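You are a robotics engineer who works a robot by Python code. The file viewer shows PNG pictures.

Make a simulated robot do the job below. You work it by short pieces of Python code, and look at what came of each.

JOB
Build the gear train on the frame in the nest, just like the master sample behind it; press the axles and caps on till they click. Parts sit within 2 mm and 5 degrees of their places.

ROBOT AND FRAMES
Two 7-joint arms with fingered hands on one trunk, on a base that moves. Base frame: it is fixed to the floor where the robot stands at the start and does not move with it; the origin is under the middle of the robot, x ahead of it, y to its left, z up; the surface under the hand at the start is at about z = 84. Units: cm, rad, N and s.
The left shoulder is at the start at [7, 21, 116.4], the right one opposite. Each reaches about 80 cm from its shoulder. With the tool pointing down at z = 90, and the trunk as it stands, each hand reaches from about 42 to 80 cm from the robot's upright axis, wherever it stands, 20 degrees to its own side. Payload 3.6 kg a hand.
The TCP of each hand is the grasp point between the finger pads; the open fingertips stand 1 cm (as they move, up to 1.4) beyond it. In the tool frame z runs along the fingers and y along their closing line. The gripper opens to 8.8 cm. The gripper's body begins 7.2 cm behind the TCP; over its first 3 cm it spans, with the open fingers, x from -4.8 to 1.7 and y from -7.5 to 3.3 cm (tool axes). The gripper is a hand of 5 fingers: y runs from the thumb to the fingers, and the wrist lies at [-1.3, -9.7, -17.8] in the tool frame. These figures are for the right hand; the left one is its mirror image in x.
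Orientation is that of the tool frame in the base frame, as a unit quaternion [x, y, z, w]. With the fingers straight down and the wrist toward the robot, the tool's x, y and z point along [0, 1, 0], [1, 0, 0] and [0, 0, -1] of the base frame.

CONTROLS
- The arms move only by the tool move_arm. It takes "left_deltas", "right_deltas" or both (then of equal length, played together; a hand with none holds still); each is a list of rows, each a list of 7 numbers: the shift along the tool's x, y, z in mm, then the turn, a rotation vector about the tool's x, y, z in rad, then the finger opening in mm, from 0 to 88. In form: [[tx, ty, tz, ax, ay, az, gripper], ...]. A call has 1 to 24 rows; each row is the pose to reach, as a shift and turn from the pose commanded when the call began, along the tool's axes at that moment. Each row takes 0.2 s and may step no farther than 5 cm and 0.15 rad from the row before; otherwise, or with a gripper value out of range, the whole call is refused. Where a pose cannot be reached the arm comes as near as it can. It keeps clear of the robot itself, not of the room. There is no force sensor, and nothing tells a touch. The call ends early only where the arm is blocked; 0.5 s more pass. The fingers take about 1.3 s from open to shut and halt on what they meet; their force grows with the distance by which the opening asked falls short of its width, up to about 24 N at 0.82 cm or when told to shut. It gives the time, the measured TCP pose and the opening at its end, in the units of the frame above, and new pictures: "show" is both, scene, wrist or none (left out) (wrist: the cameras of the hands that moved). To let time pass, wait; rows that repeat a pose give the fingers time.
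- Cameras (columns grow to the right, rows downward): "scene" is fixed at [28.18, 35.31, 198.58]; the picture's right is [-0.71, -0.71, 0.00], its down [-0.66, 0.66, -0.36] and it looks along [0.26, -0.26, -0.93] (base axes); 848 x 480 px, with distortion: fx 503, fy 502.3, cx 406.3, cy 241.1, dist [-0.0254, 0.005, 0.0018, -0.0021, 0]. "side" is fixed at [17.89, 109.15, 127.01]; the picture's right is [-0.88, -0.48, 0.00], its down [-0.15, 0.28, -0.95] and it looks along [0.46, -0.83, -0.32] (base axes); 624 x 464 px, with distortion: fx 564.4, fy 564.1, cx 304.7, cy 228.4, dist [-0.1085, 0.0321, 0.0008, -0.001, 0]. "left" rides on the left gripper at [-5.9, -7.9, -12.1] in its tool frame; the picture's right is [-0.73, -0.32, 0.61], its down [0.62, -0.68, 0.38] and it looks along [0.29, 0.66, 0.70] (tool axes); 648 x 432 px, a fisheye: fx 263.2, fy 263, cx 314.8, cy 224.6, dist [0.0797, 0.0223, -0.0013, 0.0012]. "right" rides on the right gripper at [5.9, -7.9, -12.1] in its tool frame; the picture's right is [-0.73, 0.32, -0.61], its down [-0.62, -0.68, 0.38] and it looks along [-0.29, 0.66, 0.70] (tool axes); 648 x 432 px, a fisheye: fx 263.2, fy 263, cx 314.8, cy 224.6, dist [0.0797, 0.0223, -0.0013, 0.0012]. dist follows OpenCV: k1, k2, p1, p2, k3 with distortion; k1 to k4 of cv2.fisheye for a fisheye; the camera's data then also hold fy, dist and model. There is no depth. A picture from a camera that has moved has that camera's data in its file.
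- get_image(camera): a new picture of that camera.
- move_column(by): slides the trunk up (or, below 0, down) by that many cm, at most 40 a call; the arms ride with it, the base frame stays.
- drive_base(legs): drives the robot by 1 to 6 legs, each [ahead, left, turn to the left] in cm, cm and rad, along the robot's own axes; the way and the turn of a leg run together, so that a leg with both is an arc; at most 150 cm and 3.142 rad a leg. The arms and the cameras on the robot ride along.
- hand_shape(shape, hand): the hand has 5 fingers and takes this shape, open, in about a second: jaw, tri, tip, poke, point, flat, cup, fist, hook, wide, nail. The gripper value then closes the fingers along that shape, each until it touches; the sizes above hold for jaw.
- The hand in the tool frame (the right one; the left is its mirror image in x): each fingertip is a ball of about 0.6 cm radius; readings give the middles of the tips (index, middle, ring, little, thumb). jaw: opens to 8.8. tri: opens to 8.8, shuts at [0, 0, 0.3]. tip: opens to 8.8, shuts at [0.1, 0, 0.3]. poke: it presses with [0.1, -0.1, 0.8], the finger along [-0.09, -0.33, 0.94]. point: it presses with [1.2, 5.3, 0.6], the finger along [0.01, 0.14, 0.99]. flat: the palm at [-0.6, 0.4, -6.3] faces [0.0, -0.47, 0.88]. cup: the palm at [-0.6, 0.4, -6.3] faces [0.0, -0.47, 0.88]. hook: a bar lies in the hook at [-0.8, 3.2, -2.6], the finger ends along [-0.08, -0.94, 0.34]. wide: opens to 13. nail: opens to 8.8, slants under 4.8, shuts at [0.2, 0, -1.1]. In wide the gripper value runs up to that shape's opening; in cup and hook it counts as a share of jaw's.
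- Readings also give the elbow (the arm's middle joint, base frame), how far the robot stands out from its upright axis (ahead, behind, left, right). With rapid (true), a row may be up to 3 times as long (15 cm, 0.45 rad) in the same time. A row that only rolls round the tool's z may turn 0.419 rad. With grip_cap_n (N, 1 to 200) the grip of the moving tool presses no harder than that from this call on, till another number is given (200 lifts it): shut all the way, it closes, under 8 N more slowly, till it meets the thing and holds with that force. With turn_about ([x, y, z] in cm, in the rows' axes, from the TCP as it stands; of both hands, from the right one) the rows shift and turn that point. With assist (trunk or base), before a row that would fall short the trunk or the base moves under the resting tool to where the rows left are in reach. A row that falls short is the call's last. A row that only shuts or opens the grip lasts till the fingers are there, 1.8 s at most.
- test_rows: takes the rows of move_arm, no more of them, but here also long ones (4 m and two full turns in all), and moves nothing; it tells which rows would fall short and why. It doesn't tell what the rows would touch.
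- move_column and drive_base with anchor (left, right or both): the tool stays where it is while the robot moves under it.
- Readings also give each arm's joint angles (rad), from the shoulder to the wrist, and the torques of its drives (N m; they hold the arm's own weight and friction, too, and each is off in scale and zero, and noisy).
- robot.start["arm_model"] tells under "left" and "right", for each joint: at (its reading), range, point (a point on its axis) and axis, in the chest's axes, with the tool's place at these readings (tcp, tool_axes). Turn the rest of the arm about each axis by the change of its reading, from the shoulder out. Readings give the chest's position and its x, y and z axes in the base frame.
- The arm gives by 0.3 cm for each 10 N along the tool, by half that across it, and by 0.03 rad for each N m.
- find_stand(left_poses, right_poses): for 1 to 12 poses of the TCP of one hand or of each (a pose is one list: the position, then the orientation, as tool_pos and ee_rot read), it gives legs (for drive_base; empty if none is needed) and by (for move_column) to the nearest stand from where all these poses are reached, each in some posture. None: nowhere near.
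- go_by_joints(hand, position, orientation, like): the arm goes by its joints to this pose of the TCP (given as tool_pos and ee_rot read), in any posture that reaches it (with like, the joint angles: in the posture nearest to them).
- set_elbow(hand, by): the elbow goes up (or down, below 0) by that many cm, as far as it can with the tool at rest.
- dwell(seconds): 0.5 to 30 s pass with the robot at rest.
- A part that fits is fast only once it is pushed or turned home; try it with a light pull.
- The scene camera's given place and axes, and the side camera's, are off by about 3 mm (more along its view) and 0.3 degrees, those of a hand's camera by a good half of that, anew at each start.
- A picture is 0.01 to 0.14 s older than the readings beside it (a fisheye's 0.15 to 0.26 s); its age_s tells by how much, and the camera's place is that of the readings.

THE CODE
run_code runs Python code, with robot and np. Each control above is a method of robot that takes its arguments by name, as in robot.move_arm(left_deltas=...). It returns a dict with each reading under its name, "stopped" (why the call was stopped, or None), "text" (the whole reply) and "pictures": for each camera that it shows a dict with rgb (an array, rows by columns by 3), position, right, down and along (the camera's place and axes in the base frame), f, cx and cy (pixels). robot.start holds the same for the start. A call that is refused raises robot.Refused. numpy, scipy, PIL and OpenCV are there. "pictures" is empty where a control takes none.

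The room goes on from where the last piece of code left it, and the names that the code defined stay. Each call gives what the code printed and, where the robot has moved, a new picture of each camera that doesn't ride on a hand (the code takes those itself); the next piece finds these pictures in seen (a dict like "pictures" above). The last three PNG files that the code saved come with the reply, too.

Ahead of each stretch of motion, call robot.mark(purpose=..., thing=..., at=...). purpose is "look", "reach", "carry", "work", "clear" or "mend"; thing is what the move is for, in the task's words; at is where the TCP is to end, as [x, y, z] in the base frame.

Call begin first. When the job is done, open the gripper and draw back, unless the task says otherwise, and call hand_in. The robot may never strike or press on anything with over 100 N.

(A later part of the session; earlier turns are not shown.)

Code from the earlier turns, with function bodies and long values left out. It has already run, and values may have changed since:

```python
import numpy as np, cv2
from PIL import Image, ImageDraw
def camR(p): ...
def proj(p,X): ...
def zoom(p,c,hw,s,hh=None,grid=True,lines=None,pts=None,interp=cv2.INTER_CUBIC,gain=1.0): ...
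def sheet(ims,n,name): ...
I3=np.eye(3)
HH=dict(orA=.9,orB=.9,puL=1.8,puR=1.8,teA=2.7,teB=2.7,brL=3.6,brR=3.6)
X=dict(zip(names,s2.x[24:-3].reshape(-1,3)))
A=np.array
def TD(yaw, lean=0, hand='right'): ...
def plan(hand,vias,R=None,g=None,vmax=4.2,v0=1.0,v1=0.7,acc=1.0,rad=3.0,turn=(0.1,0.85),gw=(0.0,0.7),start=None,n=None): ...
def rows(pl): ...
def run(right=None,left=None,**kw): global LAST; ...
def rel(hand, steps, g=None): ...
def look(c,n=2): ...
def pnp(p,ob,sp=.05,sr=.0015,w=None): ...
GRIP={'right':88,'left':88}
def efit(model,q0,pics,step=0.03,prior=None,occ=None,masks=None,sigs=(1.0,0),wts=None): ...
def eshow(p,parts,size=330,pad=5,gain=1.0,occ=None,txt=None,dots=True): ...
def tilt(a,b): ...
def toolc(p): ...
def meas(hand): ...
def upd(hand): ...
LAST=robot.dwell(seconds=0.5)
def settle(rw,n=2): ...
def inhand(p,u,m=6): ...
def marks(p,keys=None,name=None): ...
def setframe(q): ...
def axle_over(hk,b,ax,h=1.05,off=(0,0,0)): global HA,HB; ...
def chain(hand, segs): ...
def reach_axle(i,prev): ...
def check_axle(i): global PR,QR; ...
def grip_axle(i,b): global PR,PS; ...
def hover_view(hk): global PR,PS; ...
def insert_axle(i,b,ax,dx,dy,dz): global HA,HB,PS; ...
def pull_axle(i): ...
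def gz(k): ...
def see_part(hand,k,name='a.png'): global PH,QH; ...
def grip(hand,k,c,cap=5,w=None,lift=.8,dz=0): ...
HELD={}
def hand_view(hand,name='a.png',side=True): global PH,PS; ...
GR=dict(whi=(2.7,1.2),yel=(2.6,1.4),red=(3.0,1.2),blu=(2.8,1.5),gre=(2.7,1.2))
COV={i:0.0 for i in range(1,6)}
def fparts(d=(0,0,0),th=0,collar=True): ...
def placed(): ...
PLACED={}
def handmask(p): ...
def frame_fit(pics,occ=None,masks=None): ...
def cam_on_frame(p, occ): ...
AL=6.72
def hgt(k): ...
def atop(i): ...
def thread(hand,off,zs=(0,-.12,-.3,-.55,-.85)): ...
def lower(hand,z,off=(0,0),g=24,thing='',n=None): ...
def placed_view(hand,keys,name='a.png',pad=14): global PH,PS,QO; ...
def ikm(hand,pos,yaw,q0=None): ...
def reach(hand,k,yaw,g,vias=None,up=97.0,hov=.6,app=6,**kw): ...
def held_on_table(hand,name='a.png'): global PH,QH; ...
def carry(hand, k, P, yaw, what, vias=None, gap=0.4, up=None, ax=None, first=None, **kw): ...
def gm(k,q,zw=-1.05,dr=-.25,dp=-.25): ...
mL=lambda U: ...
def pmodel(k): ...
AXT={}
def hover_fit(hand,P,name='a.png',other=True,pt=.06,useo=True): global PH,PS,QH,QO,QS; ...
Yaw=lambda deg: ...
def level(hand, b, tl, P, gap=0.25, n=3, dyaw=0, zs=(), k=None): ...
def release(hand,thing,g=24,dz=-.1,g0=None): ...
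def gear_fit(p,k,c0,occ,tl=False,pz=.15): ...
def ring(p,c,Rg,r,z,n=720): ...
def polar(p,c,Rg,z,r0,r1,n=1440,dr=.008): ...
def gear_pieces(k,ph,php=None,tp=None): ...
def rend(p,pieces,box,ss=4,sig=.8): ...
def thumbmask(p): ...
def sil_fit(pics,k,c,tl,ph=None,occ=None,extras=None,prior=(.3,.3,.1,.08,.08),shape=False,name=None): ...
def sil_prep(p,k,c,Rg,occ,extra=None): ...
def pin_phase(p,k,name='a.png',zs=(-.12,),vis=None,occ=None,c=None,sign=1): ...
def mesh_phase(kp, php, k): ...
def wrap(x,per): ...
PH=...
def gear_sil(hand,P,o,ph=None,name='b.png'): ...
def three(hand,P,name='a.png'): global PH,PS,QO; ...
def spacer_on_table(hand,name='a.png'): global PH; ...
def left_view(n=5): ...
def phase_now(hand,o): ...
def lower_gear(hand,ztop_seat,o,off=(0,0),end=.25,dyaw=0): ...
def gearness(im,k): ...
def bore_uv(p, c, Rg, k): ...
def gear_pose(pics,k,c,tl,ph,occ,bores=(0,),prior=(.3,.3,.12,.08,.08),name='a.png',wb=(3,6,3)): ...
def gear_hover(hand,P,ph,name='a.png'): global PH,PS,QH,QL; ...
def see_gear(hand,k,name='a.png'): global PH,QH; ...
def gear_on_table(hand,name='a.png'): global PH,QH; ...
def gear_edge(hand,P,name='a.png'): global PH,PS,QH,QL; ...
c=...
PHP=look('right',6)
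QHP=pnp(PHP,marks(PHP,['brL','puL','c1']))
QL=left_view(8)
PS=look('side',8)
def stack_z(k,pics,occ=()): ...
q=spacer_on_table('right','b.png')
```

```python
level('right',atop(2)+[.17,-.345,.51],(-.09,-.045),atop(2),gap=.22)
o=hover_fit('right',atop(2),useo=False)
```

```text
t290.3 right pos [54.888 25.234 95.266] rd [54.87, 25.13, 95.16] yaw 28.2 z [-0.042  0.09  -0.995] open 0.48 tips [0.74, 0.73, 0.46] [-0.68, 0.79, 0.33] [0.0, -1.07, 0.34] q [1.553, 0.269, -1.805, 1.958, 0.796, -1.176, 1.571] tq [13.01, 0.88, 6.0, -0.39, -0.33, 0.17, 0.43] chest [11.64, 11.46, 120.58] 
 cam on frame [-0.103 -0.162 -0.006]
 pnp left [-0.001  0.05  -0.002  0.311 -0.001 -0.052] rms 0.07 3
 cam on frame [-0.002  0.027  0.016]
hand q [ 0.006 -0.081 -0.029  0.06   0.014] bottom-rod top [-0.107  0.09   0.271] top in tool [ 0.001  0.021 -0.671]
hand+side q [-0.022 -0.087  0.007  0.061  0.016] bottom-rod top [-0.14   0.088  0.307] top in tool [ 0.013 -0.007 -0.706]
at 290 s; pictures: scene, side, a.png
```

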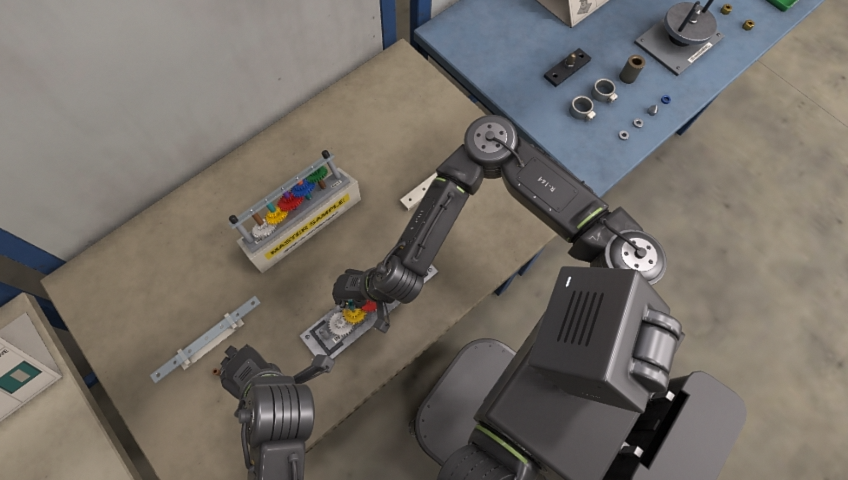

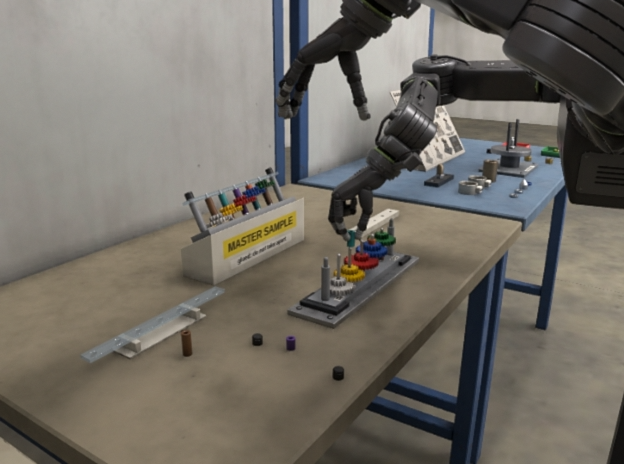

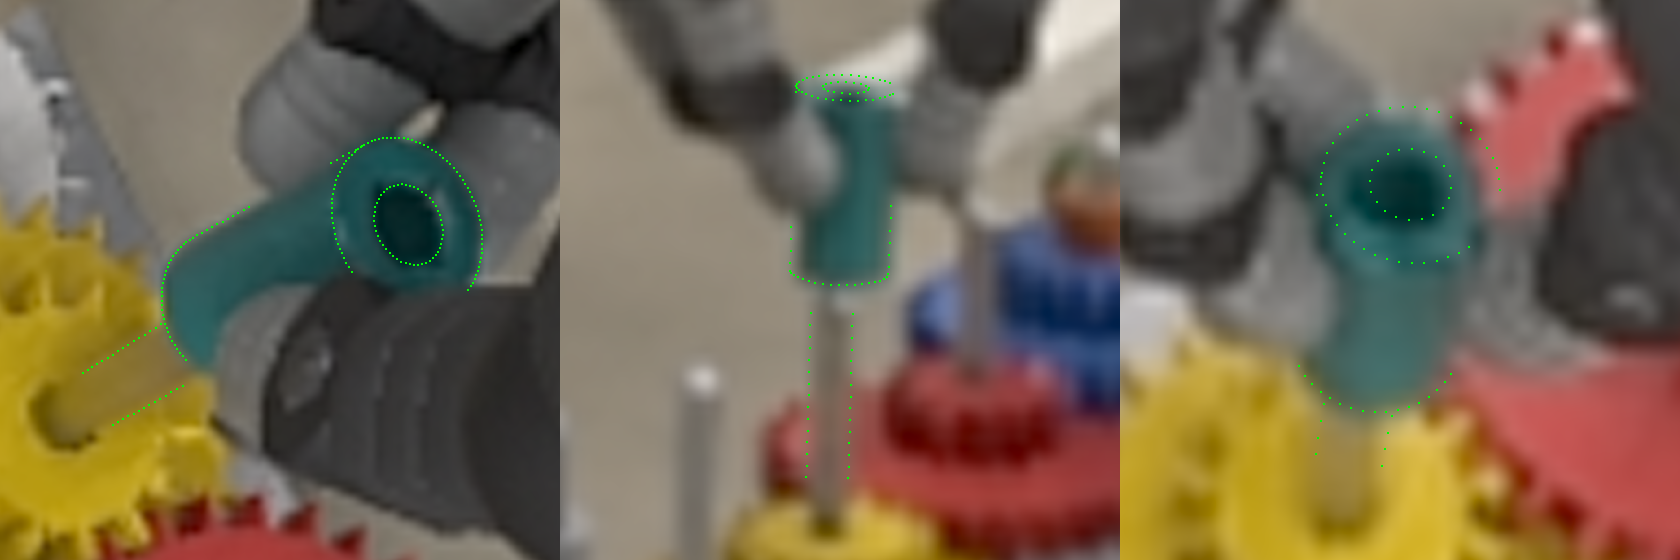

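```python
HELD['right']=('teA',A([.01,.005,-.69])); AXT['right']=meas('right')[1].T@tilt(.06,.015)[:,2]
thread('right',[-.11,.05],zs=(-.05,-.2,-.38,-.6,-.88))
o=hover_fit('right',atop(2),useo=False)
```

```text
t291.7 right pos [54.924 25.141 94.236] rd [54.94, 25.14, 94.32] yaw 28.3 z [-0.045  0.088 -0.995] open 0.48 tips [0.74, 0.73, 0.46] [-0.68, 0.79, 0.33] [0.0, -1.07, 0.34] q [1.534, 0.267, -1.815, 1.944, 0.773, -1.166, 1.571] tq [13.07, 0.05, 5.88, -0.58, -0.38, 0.22, 0.47] chest [11.64, 11.47, 120.58] 
 cam on frame [ 0.02  -0.083  0.017]
 pnp left [ 0.001  0.045 -0.004  0.358  0.001 -0.031] rms 0.04 3
 cam on frame [ 0.019  0.013 -0.007]
hand q [-0.01   0.011  0.003  0.053  0.009] bottom-rod top [ 0.018  0.002 -0.842] top in tool [ 0.025  0.002 -0.691]
hand+side q [-0.033  0.015  0.038  0.049  0.011] bottom-rod top [-0.009 -0.006 -0.807] top in tool [ 0.043 -0.017 -0.725]
at 292 s; pictures: scene, side, a.png
```

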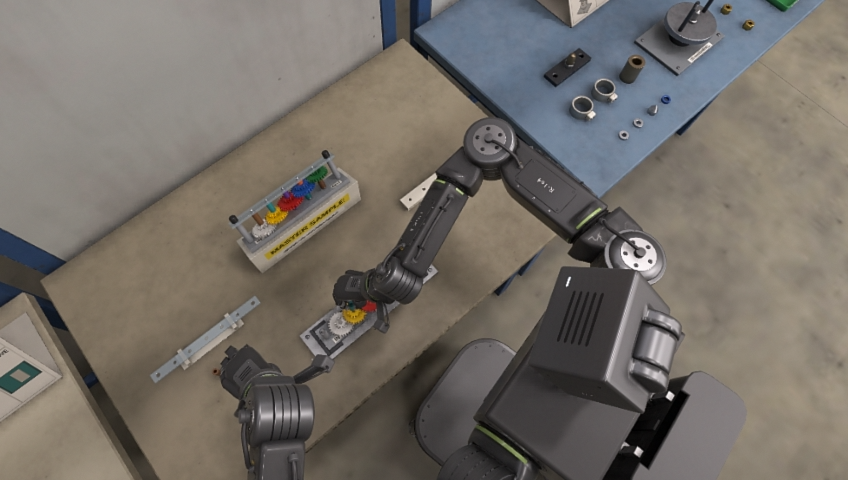

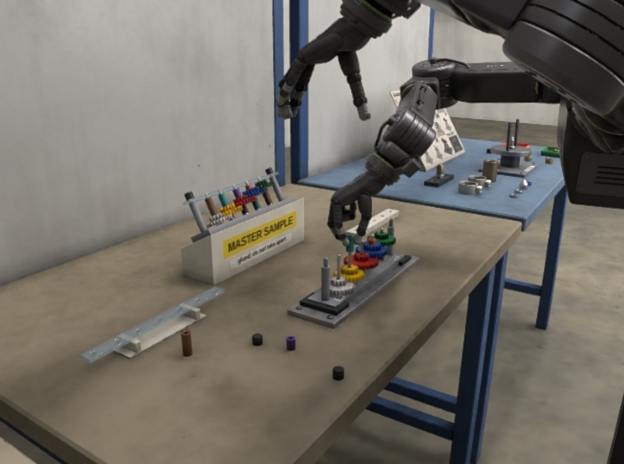

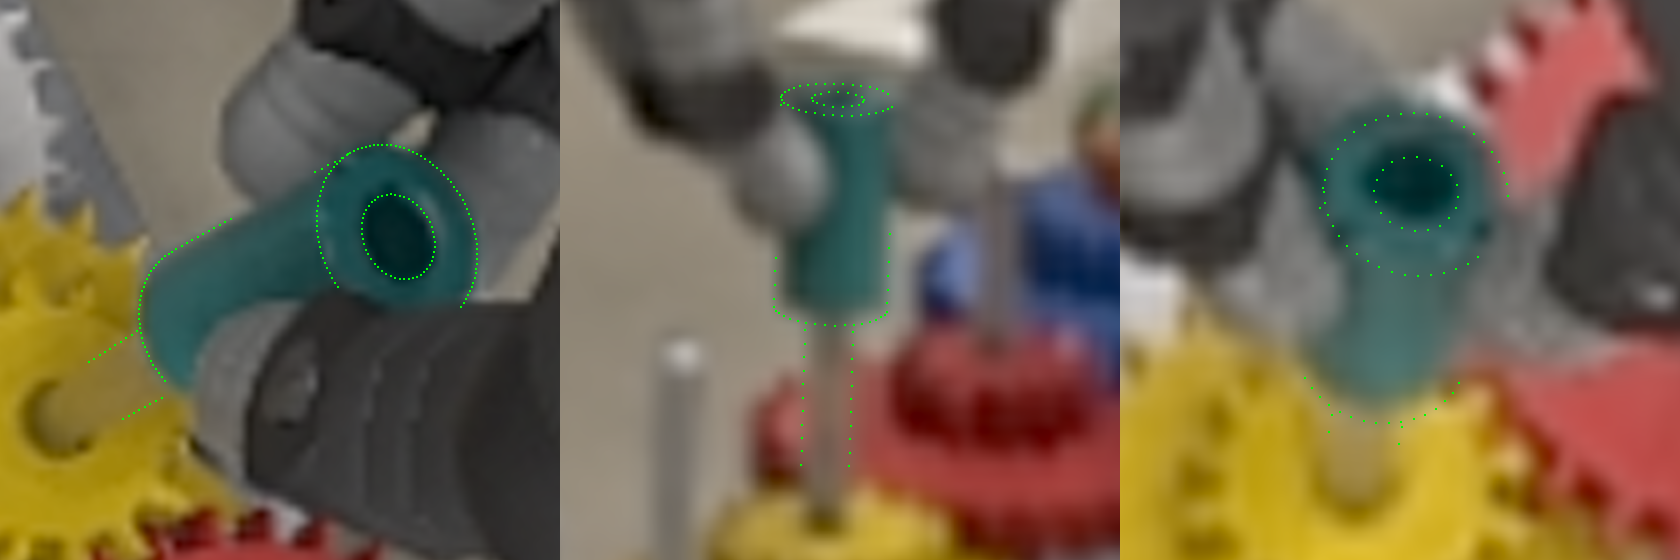

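```python
lower('right',91.9,(0,-.05),n=4)
release('right','teal spacer on axle 2',g=22,dz=-.03)
PLACED['teA']=(2,2.9); COV[2]=5.6
placed_view('right',['teA'],pad=12,name='a.png')
def fakecam(hand,pos,R):
    p0=PH if PH['cam']==hand else look(hand,1); a,Ra=toolc(p0); q=dict(p0); Rr=R@Ra.T
    q['position']=A(pos)+Rr@(p0['position']-a); q['right'],q['down'],q['along']=camR(p0)@Rr.T; return q
chest=A(LAST['chest position'])
for pos,yaw in (([56,-9,100],45),([56,-9,100],60),([58,-8,99],55),([60,-8,99],65),([60,-8,99],50),([62,-6,99],60)):
    q=fakecam('right',pos,TD(yaw)); pts=[X['pout']+[0,0,1.5],X['pout']-[0,0,5.9],atop(5),atop(3),atop(1),X['pin']+[0,0,1.5],X['c1'],X['c2'],X['puL']]
    print(pos,yaw,'ik %.2f %.2f'%ikm('right',pos,yaw)[1:3],q['position'].round(1),[(tuple(int(x) for x in proj(q,P)),'H' if inhand(q,proj(q,P),8) else '') for P in pts])
```

```text
t293.0 right pos [54.926 25.344 91.99 ] rd [54.88, 25.42, 91.99] yaw 28.2 z [-0.041  0.088 -0.995] open 0.48 tips [0.74, 0.73, 0.46] [-0.79, 0.82, 0.3] [0.0, -1.07, 0.34] q [1.484, 0.257, -1.84, 1.918, 0.712, -1.15, 1.583] tq [12.86, 0.27, 6.01, 0.24, -0.32, 0.14, 0.5] chest [11.64, 11.47, 120.58] 
t294.9 right pos [54.966 25.338 92.004] rd [54.92, 25.41, 92.01] yaw 28.2 z [-0.041  0.088 -0.995] open 1.85 tips [0.8, 1.76, 0.33] [-0.75, 1.72, 0.27] [-0.01, -1.79, 0.25] q [1.482, 0.258, -1.84, 1.918, 0.712, -1.15, 1.583] tq [13.69, -0.07, 5.99, 0.03, -0.32, 0.16, 0.45] chest [11.63, 11.47, 120.58] 
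[56, -9, 100] 45 ik 0.00 0.24 [ 46.1 -10.5 112.3] [((197, 113), ''), ((179, 157), ''), ((196, 90), ''), ((197, 47), ''), ((199, 16), ''), ((202, 0), ''), ((202, 10), ''), ((131, -17), ''), ((178, 2), '')]
[56, -9, 100] 60 ik 0.00 0.34 [ 46.8 -13.  112.3] [((240, 121), ''), ((215, 160), ''), ((243, 101), ''), ((252, 66), ''), ((260, 42), ''), ((265, 28), ''), ((264, 39), ''), ((206, 5), ''), ((244, 29), '')]
[58, -8, 99] 55 ik 0.00 0.37 [ 48.5 -11.2 111.3] [((210, 111), ''), ((189, 156), ''), ((214, 90), ''), ((224, 51), ''), ((231, 24), ''), ((237, 10), ''), ((238, 23), ''), ((174, -9), ''), ((216, 13), '')]
[60, -8, 99] 65 ik 0.00 0.52 [ 51.2 -12.8 111.3] [((220, 108), ''), ((198, 152), ''), ((229, 91), ''), ((246, 59), ''), ((258, 36), ''), ((266, 24), ''), ((269, 40), ''), ((213, 3), ''), ((249, 28), '')]
[60, -8, 99] 50 ik 0.00 0.42 [ 50.3 -10.3 111.3] [((174, 105), ''), ((159, 154), ''), ((178, 82), ''), ((189, 40), ''), ((197, 11), ''), ((202, -4), ''), ((208, 9), ''), ((138, -20), ''), ((184, 1), '')]
[62, -6, 99] 60 ik 0.00 0.54 [ 52.8 -10.  111.3] [((181, 113), ''), ((164, 160), ''), ((191, 91), ''), ((210, 52), ''), ((225, 26), ''), ((233, 12), ''), ((241, 28), ''), ((178, -6), ''), ((218, 18), '')]
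at 295 s; pictures: scene, side, a.png
```

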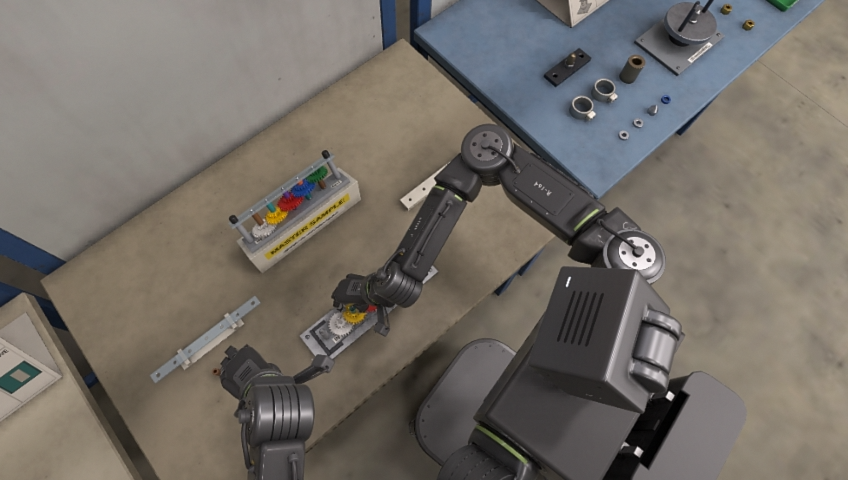

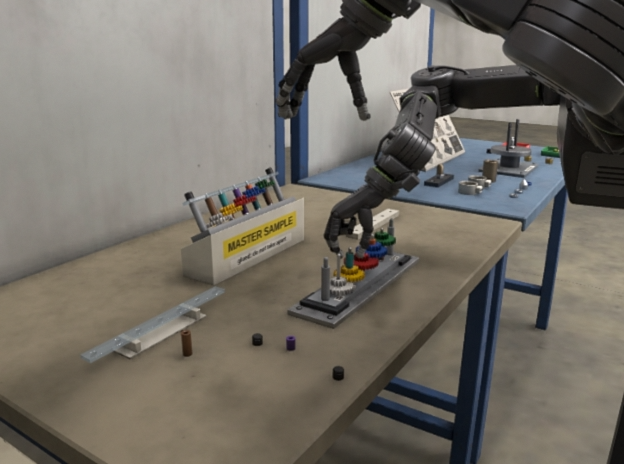

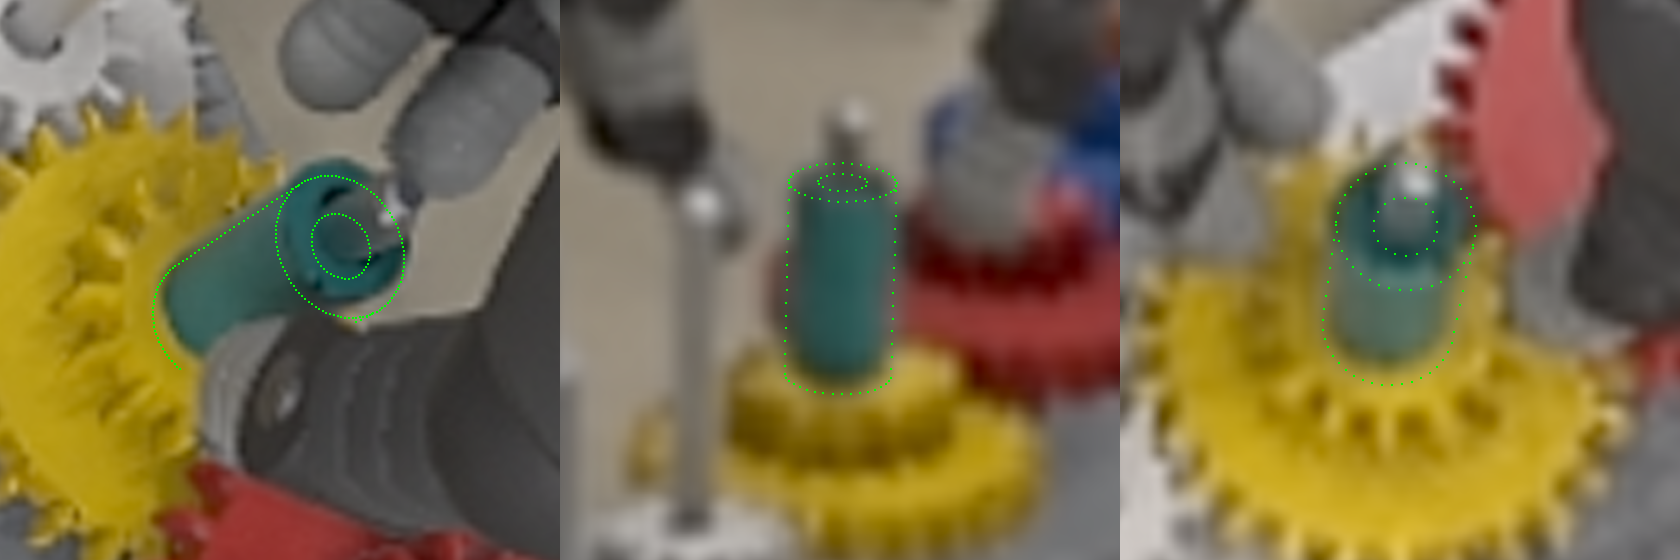

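```python
GC=A([0.02,0.05,0])
Rl=TD(-5); tgt=A([X['brL'][0],X['brL'][1],gz('brL')-.15])-Rl@(GC*[-1,1,1])
pr=meas('right')[0]
plr=plan('right',[[pr[0],pr[1],97.5],[57.5,4,99],[58,-9,99.5]],TD(60),None,vmax=4.2,v0=1,v1=.8,acc=.9,rad=[2.5,6],turn=(.25,.95))
GRIP['left']=88; upd('left')
pll=plan('left',[tgt+[0,0,7],tgt+[0,0,.7]],Rl,26,vmax=4.2,v0=1,v1=.4,acc=.8,rad=5,turn=(.1,.8),gw=(.1,.8))
rr,rl=rows(plr),settle(rows(pll),2); n=max(len(rr),len(rl)); rr=rr+[rr[-1]]*(n-len(rr)); rl=rl+[rl[-1]]*(n-len(rl)); print(n)
t_=robot.test_rows(left_deltas=rl,right_deltas=rr)['text']; print(t_[:300])
if t_.startswith('every'):
    robot.mark(purpose='reach',thing='brown spacer',at=[float(x) for x in tgt])
    LAST=robot.hand_shape(shape='tri',hand='left')
    run(right=rr,left=rl)
    c=see_part('left','brL')
    Image.fromarray(look('right')['rgb']).save('b.png')
```

```text
15
every row is in reach
left fingertips at the last pose, as now bent (base frame): [[71.2, 54.3, 87.6], [71.5, 55.7, 87.5], [71.6, 57.1, 87.8], [71.5, 58.4, 89.4], [61.4, 55.6, 87.7]]
right fingertips at the last pose, as now bent (base frame): [[58.0, -7.2, 99.0], [59.3, -8.0, 99.1], [59.4, -10.6, 1
t299.7 right pos [57.91  -9.161 99.424] rd [58.02, -9.23, 99.44] yaw 59.5 z [-0.003  0.003 -1.   ] open 1.86 tips [0.68, 1.68, 0.46] [-0.75, 1.72, 0.27] [-0.01, -1.79, 0.25] q [1.77, 1.405, -1.911, 2.112, 1.707, -0.803, -0.298] tq [8.06, -1.24, 5.91, -0.31, 0.27, 0.5, 0.5] chest [11.73, 11.26, 120.98] 
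t299.7 left pos [66.321 55.292 87.85 ] rd [66.41, 55.29, 87.85] yaw -5.1 z [-0.002 -0.001 -1.   ] open 2.59 tips [-0.82, 1.95, 0.24] [0.69, 1.85, 0.26] [-0.01, -2.04, 0.28] q [1.6, 1.016, -2.129, 1.382, 1.52, -0.412, 0.262] tq [12.58, 0.12, 5.32, -0.98, -0.06, 0.45, 0.04] chest [11.73, 11.26, 120.98] 
brL [66.633 55.161 87.727] map [66.618 55.193 87.727] in tool [-0.098  0.383  0.122] []
Traceback (most recent call last):
  File "code169", line 14, in <module>
    Image.fromarray(look('right')['rgb']).save('b.png')
    ~~~~~~~~~~~~~~~^^^^^^^^^^^^^^^^^^^^^^
TypeError: Cannot handle this data type: (1, 1, 3), <f4
at 300 s; pictures: scene, side, a.png
```

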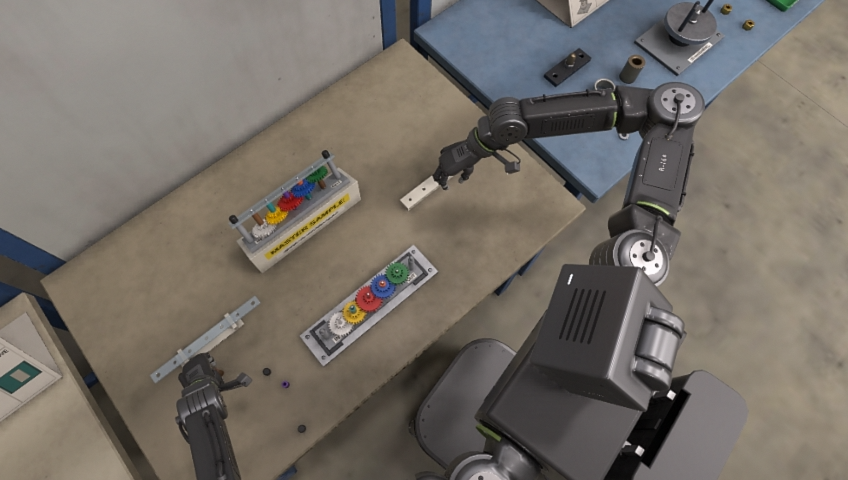

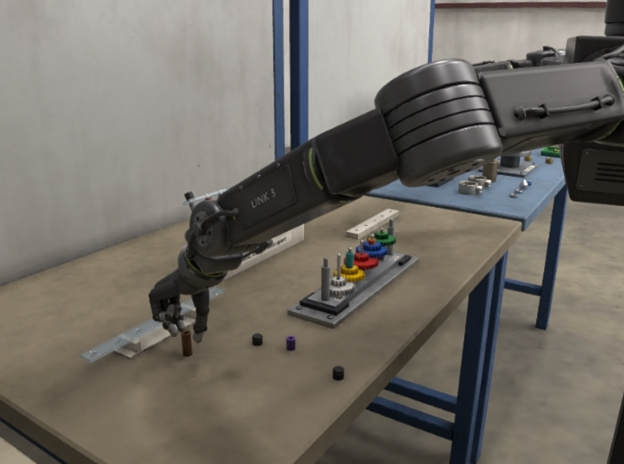

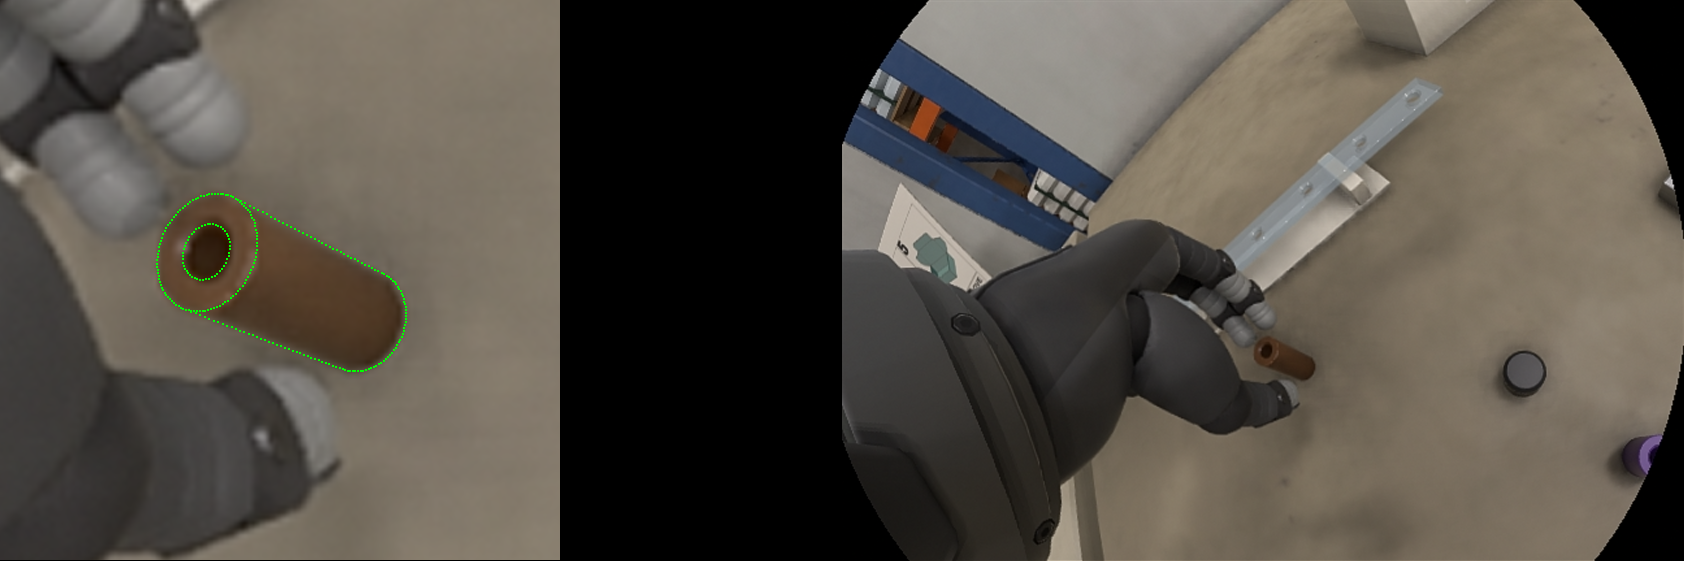

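```python
PLP=look('left',6); p_,R_=toolc(PLP); f=LAST['left_fingertips']; print(f)
balls=[(p_+R_@A(f[i]),I3,[('s',.6,-1e-6)]) for i in (0,1,4)]
PR=look('right',4)
sheet([eshow(PLP,balls+[(c,I3,pmodel('brL'))],700,pad=12,gain=1.2),zoom(PR,(235,100),100,3.5,100,grid=False,gain=1.2)],2,'a.png')
```

```text
[[-0.82, 1.95, 0.24], [0.69, 1.85, 0.26], [2.11, -0.69, -4.72], [3.09, -0.69, -5.24], [-0.01, -2.04, 0.28]]
at 300 s; pictures: a.png
```

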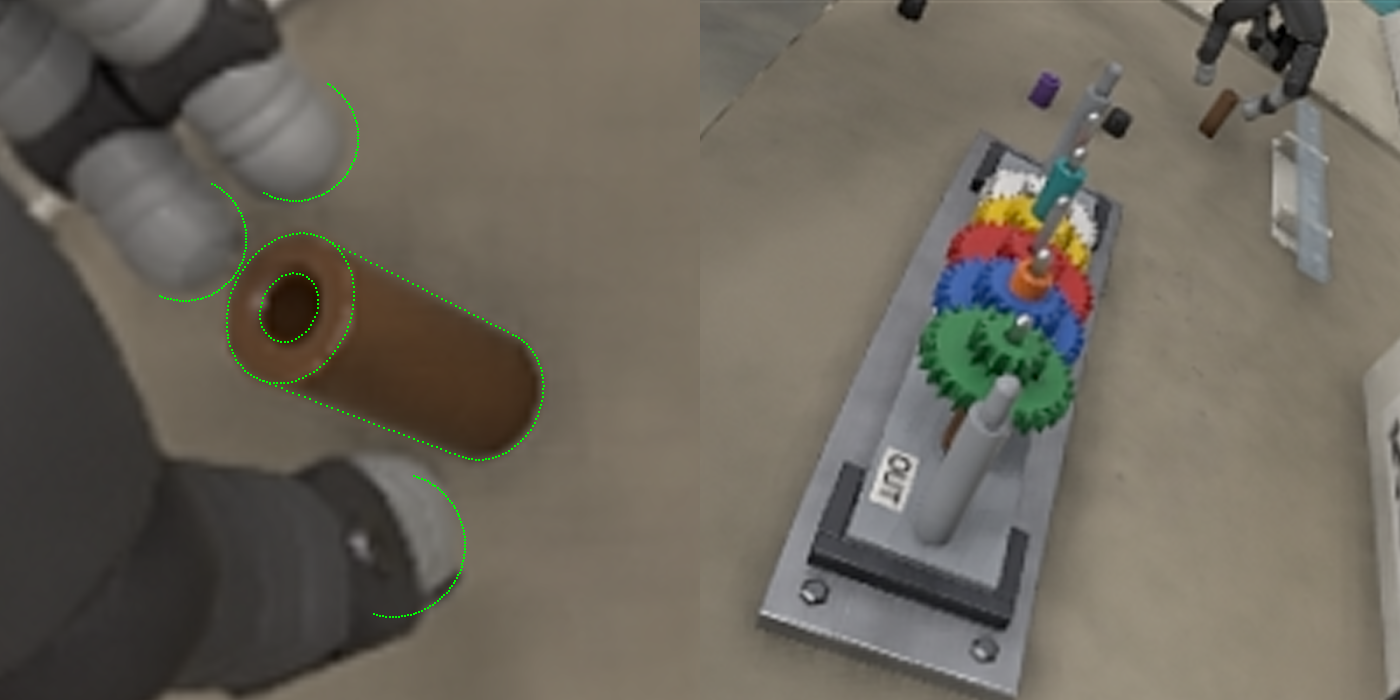

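```python
GC=A([0.02,0.05,0])
grip('left','brL',c,cap=3,w=19,dz=-.15)
q=spacer_on_table('left','b.png')
if np.abs(q[3:]).max()<.12 and carry('left','brL',atop(1),-20,'brown spacer onto axle 1',gap=.45,up=98.2,first=94,vias=[[58.5,38]],rad=[4,5,1.6]):
    o=hover_fit('left',atop(1),useo=False)
```

```text
t301.8 left pos [66.635 55.173 86.988] rd [66.62, 55.23, 87.0] yaw -5.1 z [-0.001 -0.002 -1.   ] open 0.78 tips [-0.67, 1.03, 0.29] [0.75, 0.79, 0.32] [-0.13, -1.05, 0.27] q [1.573, 0.995, -2.124, 1.353, 1.529, -0.394, 0.253] tq [11.97, -0.04, 5.42, -1.24, -0.02, 0.51, 0.02] chest [11.73, 11.26, 120.98] 
held at ('brL', array([-0.014, -0.002, -0.739]))
held ('brL', array([-0.063,  0.089, -0.747])) [ 0.086 -0.058 -0.     0.02  -0.002]
15 rows
t305.4 left pos [55.199 28.822 96.334] rd [55.21, 28.81, 96.27] yaw -20.0 z [-0.001  0.002 -1.   ] open 0.85 tips [-0.67, 1.03, 0.29] [0.69, 0.99, 0.27] [0.03, -1.02, 0.24] q [1.737, 0.918, -2.002, 2.244, 0.85, -0.916, 1.145] tq [10.23, -0.31, 5.58, -0.26, -0.36, 0.32, -0.03] chest [11.67, 11.26, 120.8] 
 cam on frame [-0.055 -0.08  -0.073]
 cam on frame [ 0.14  -0.23  -0.059]
hand q [ 0.088 -0.032 -0.003  0.023  0.026] bottom-rod top [-0.022 -0.242  0.417] top in tool [-0.064  0.184 -0.744]
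hand+side q [ 0.076 -0.031  0.008  0.02   0.026] bottom-rod top [-0.035 -0.251  0.428] top in tool [-0.067  0.172 -0.755]
at 305 s; pictures: scene, side, b.png, a.png
```

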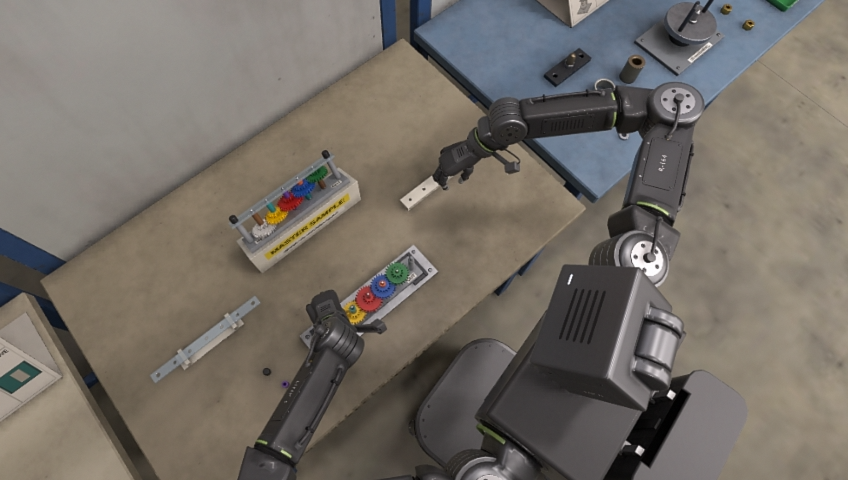

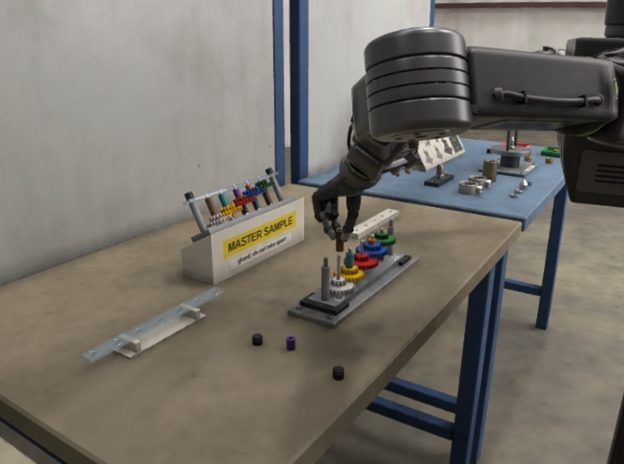

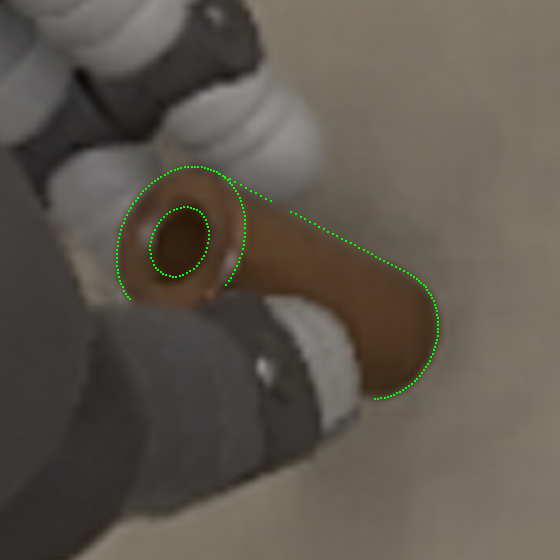

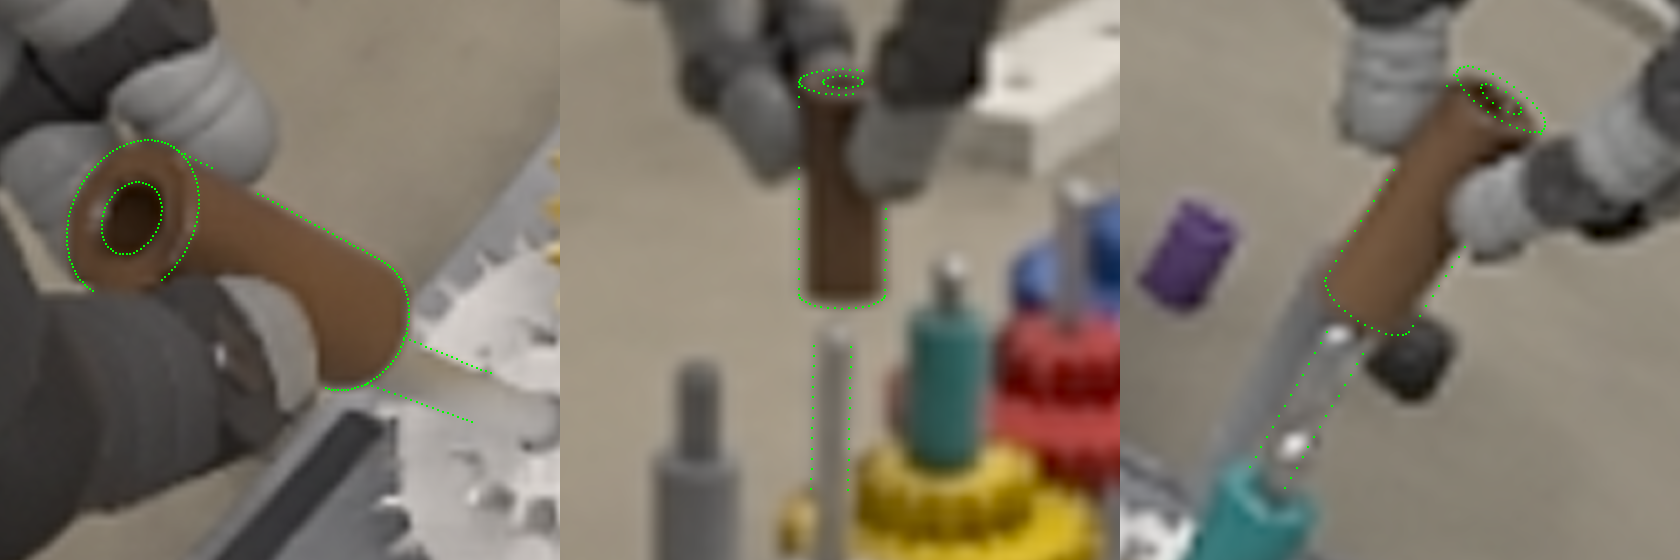

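```python
HELD['left']=('brL',A([-.065,.18,-.75])); AXT['left']=meas('left')[1].T@tilt(.021,.026)[:,2]
run(left=settle(rel('left',[[.02,.15,-.1],[.03,.23,-.22]]),2))
o=hover_fit('left',atop(1),useo=False)
```

```text
t306.3 left pos [55.36  29.168 96.016] rd [55.37, 29.04, 96.03] yaw -20.0 z [-0.002  0.005 -1.   ] open 0.85 tips [-0.67, 1.03, 0.29] [0.69, 0.99, 0.27] [0.03, -1.02, 0.24] q [1.731, 0.927, -2.005, 2.239, 0.846, -0.906, 1.133] tq [10.39, -0.45, 5.68, -0.13, -0.28, 0.21, 0.02] chest [11.67, 11.27, 120.8] 
 cam on frame [-0.093 -0.172  0.057]
 cam on frame [ 0.132 -0.303 -0.031]
hand q [ 0.008  0.002 -0.011  0.024  0.025] bottom-rod top [0.109 0.097 0.17 ] top in tool [-0.06   0.187 -0.739]
hand+side q [ 0.006  0.002 -0.008  0.023  0.026] bottom-rod top [0.102 0.092 0.173] top in tool [-0.061  0.185 -0.742]
at 306 s; pictures: scene, side, a.png
```

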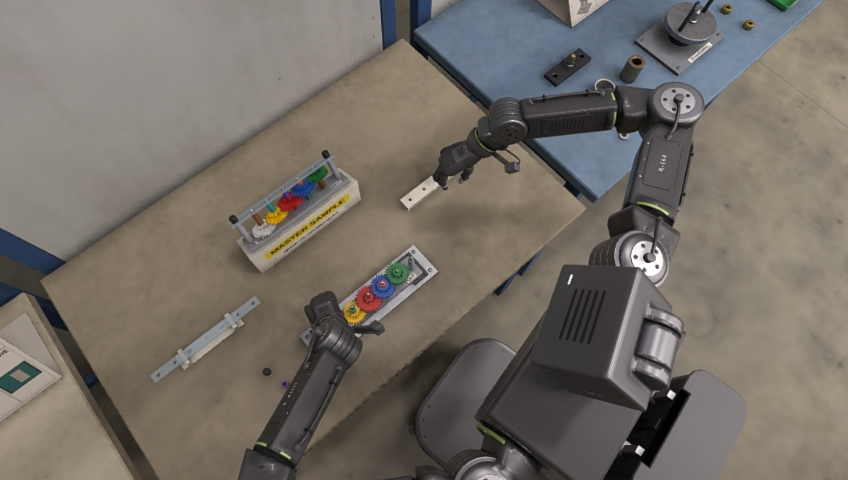

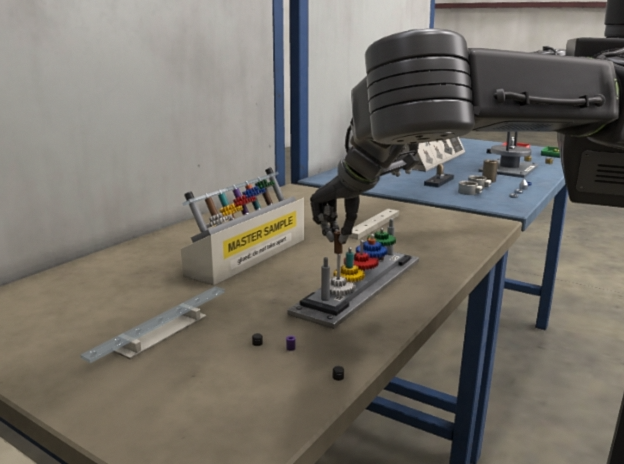

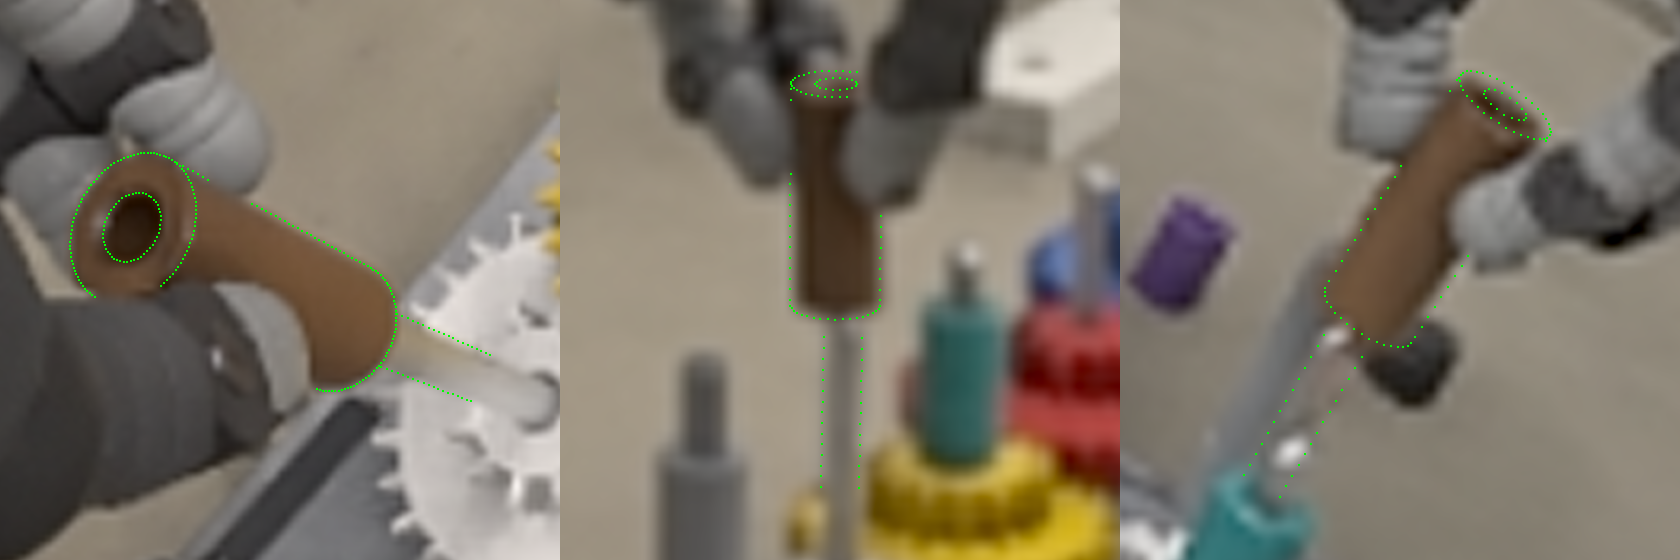

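```python
thread('left',[.09,.09],zs=(-.03,-.17,-.36,-.6,-.88))
o=hover_fit('left',atop(1),useo=False)
```

```text
t307.7 left pos [55.211 29.068 95.066] rd [55.19, 29.02, 95.07] yaw -20.1 z [-0.002  0.004 -1.   ] open 0.81 tips [-0.69, 0.93, 0.34] [0.71, 0.79, 0.33] [-0.01, -1.16, 0.25] q [1.707, 0.922, -2.009, 2.232, 0.815, -0.901, 1.147] tq [10.18, -0.5, 5.62, -0.16, -0.35, 0.3, 0.0] chest [11.68, 11.27, 120.8] 
 cam on frame [-0.025 -0.067  0.067]
 cam on frame [ 0.124 -0.254 -0.027]
hand q [ 0.017  0.001 -0.018  0.023  0.029] bottom-rod top [ 0.045  0.044 -0.769] top in tool [-0.058  0.196 -0.732]
hand+side q [-0.065 -0.022  0.08   0.026  0.022] bottom-rod top [-0.012  0.031 -0.672] top in tool [-0.108  0.127 -0.83 ]
at 308 s; pictures: scene, side, a.png
```

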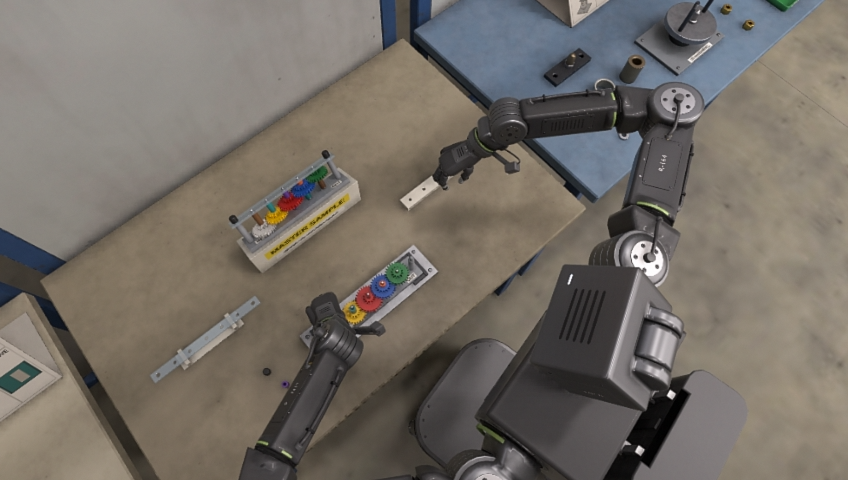

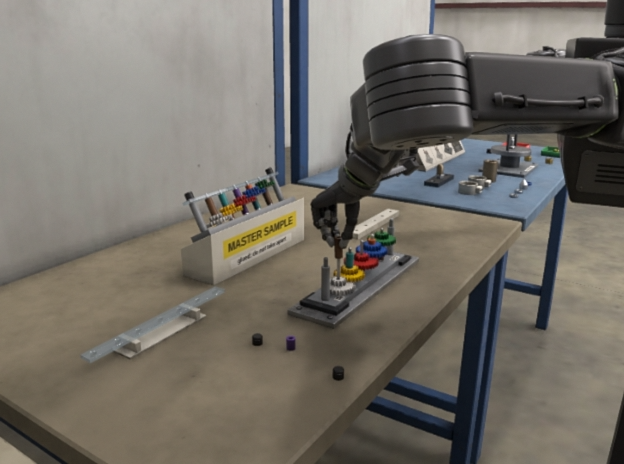

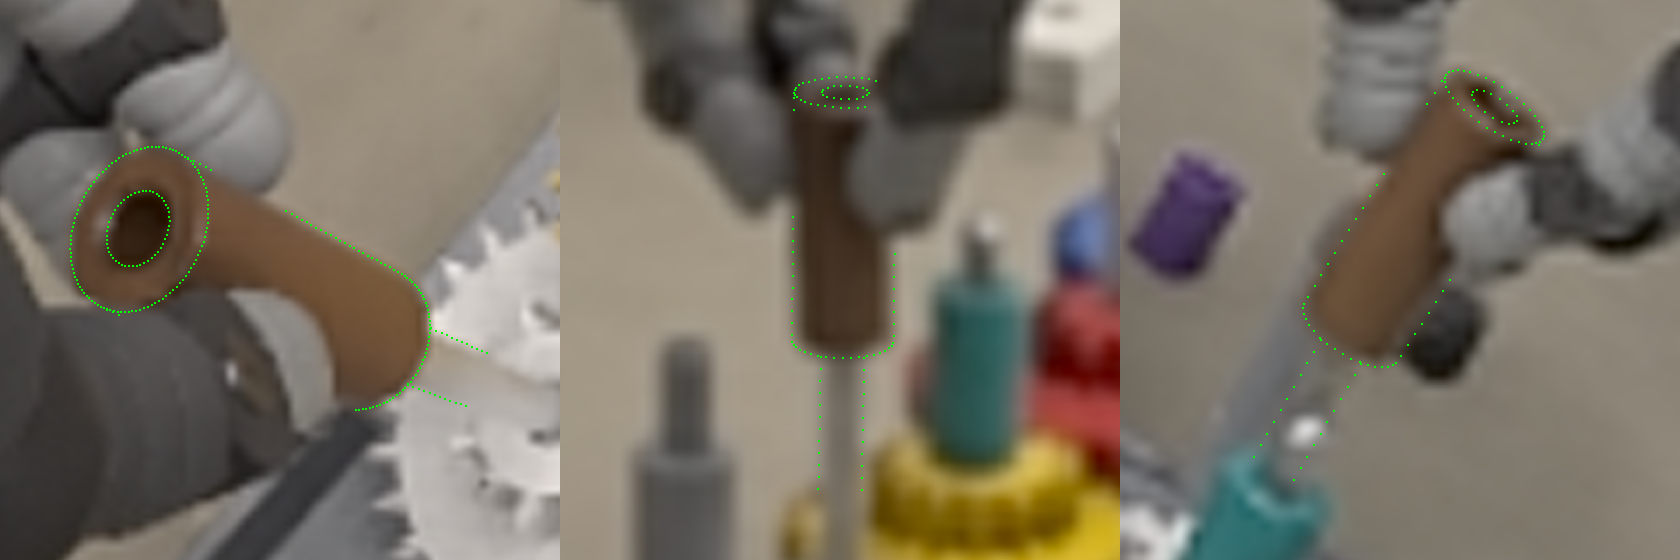

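```python
lower('left',92.0,(0,.02),n=5)
release('left','brown spacer on axle 1',g=22,dz=-.03)
PLACED['brL']=(1,2.0); COV[1]=5.6
placed_view('left',['brL'],pad=12,name='b.png')
GC=A([0.02,0.05,0])
if reach('left','puL',-20,26,up=96.5,hov=.7,app=9.5,rad=[2,4],gw=(.3,.8)):
    c=see_part('left','puL')
```

```text
t309.1 left pos [55.179 29.059 91.915] rd [55.27, 29.11, 91.79] yaw -20.1 z [-0.003  0.003 -1.   ] open 0.8 tips [-0.69, 0.93, 0.34] [0.71, 0.79, 0.33] [-0.01, -1.16, 0.25] q [1.623, 0.901, -2.033, 2.199, 0.696, -0.871, 1.201] tq [10.26, -0.7, 5.75, 0.21, -0.19, 0.3, -0.02] chest [11.76, 11.33, 120.86] 
t310.8 left pos [55.248 29.042 91.915] rd [55.31, 29.12, 91.74] yaw -20.1 z [-0.002  0.002 -1.   ] open 2.09 tips [-0.78, 1.71, 0.33] [0.8, 1.63, 0.34] [-0.05, -1.85, 0.25] q [1.621, 0.901, -2.033, 2.197, 0.696, -0.871, 1.199] tq [11.15, 0.27, 5.63, 0.27, -0.26, 0.24, -0.01] chest [11.76, 11.32, 120.85] 
12 rows
t313.3 left pos [54.297 46.49  86.048] rd [54.4, 46.53, 86.05] yaw -20.1 z [-0.002  0.003 -1.   ] open 2.5 tips [-0.8, 1.85, 0.31] [0.79, 1.92, 0.45] [0.02, -1.98, 0.29] q [1.559, 1.279, -2.133, 1.944, 0.96, -0.442, 0.55] tq [8.19, 0.52, 5.68, 0.55, -0.13, 0.4, 0.05] chest [11.64, 11.38, 120.92] 
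puL [54.295 46.345 85.908] map [54.372 46.475 85.908] in tool [-0.088  0.104  0.139] []
at 313 s; pictures: scene, side, b.png, a.png
```

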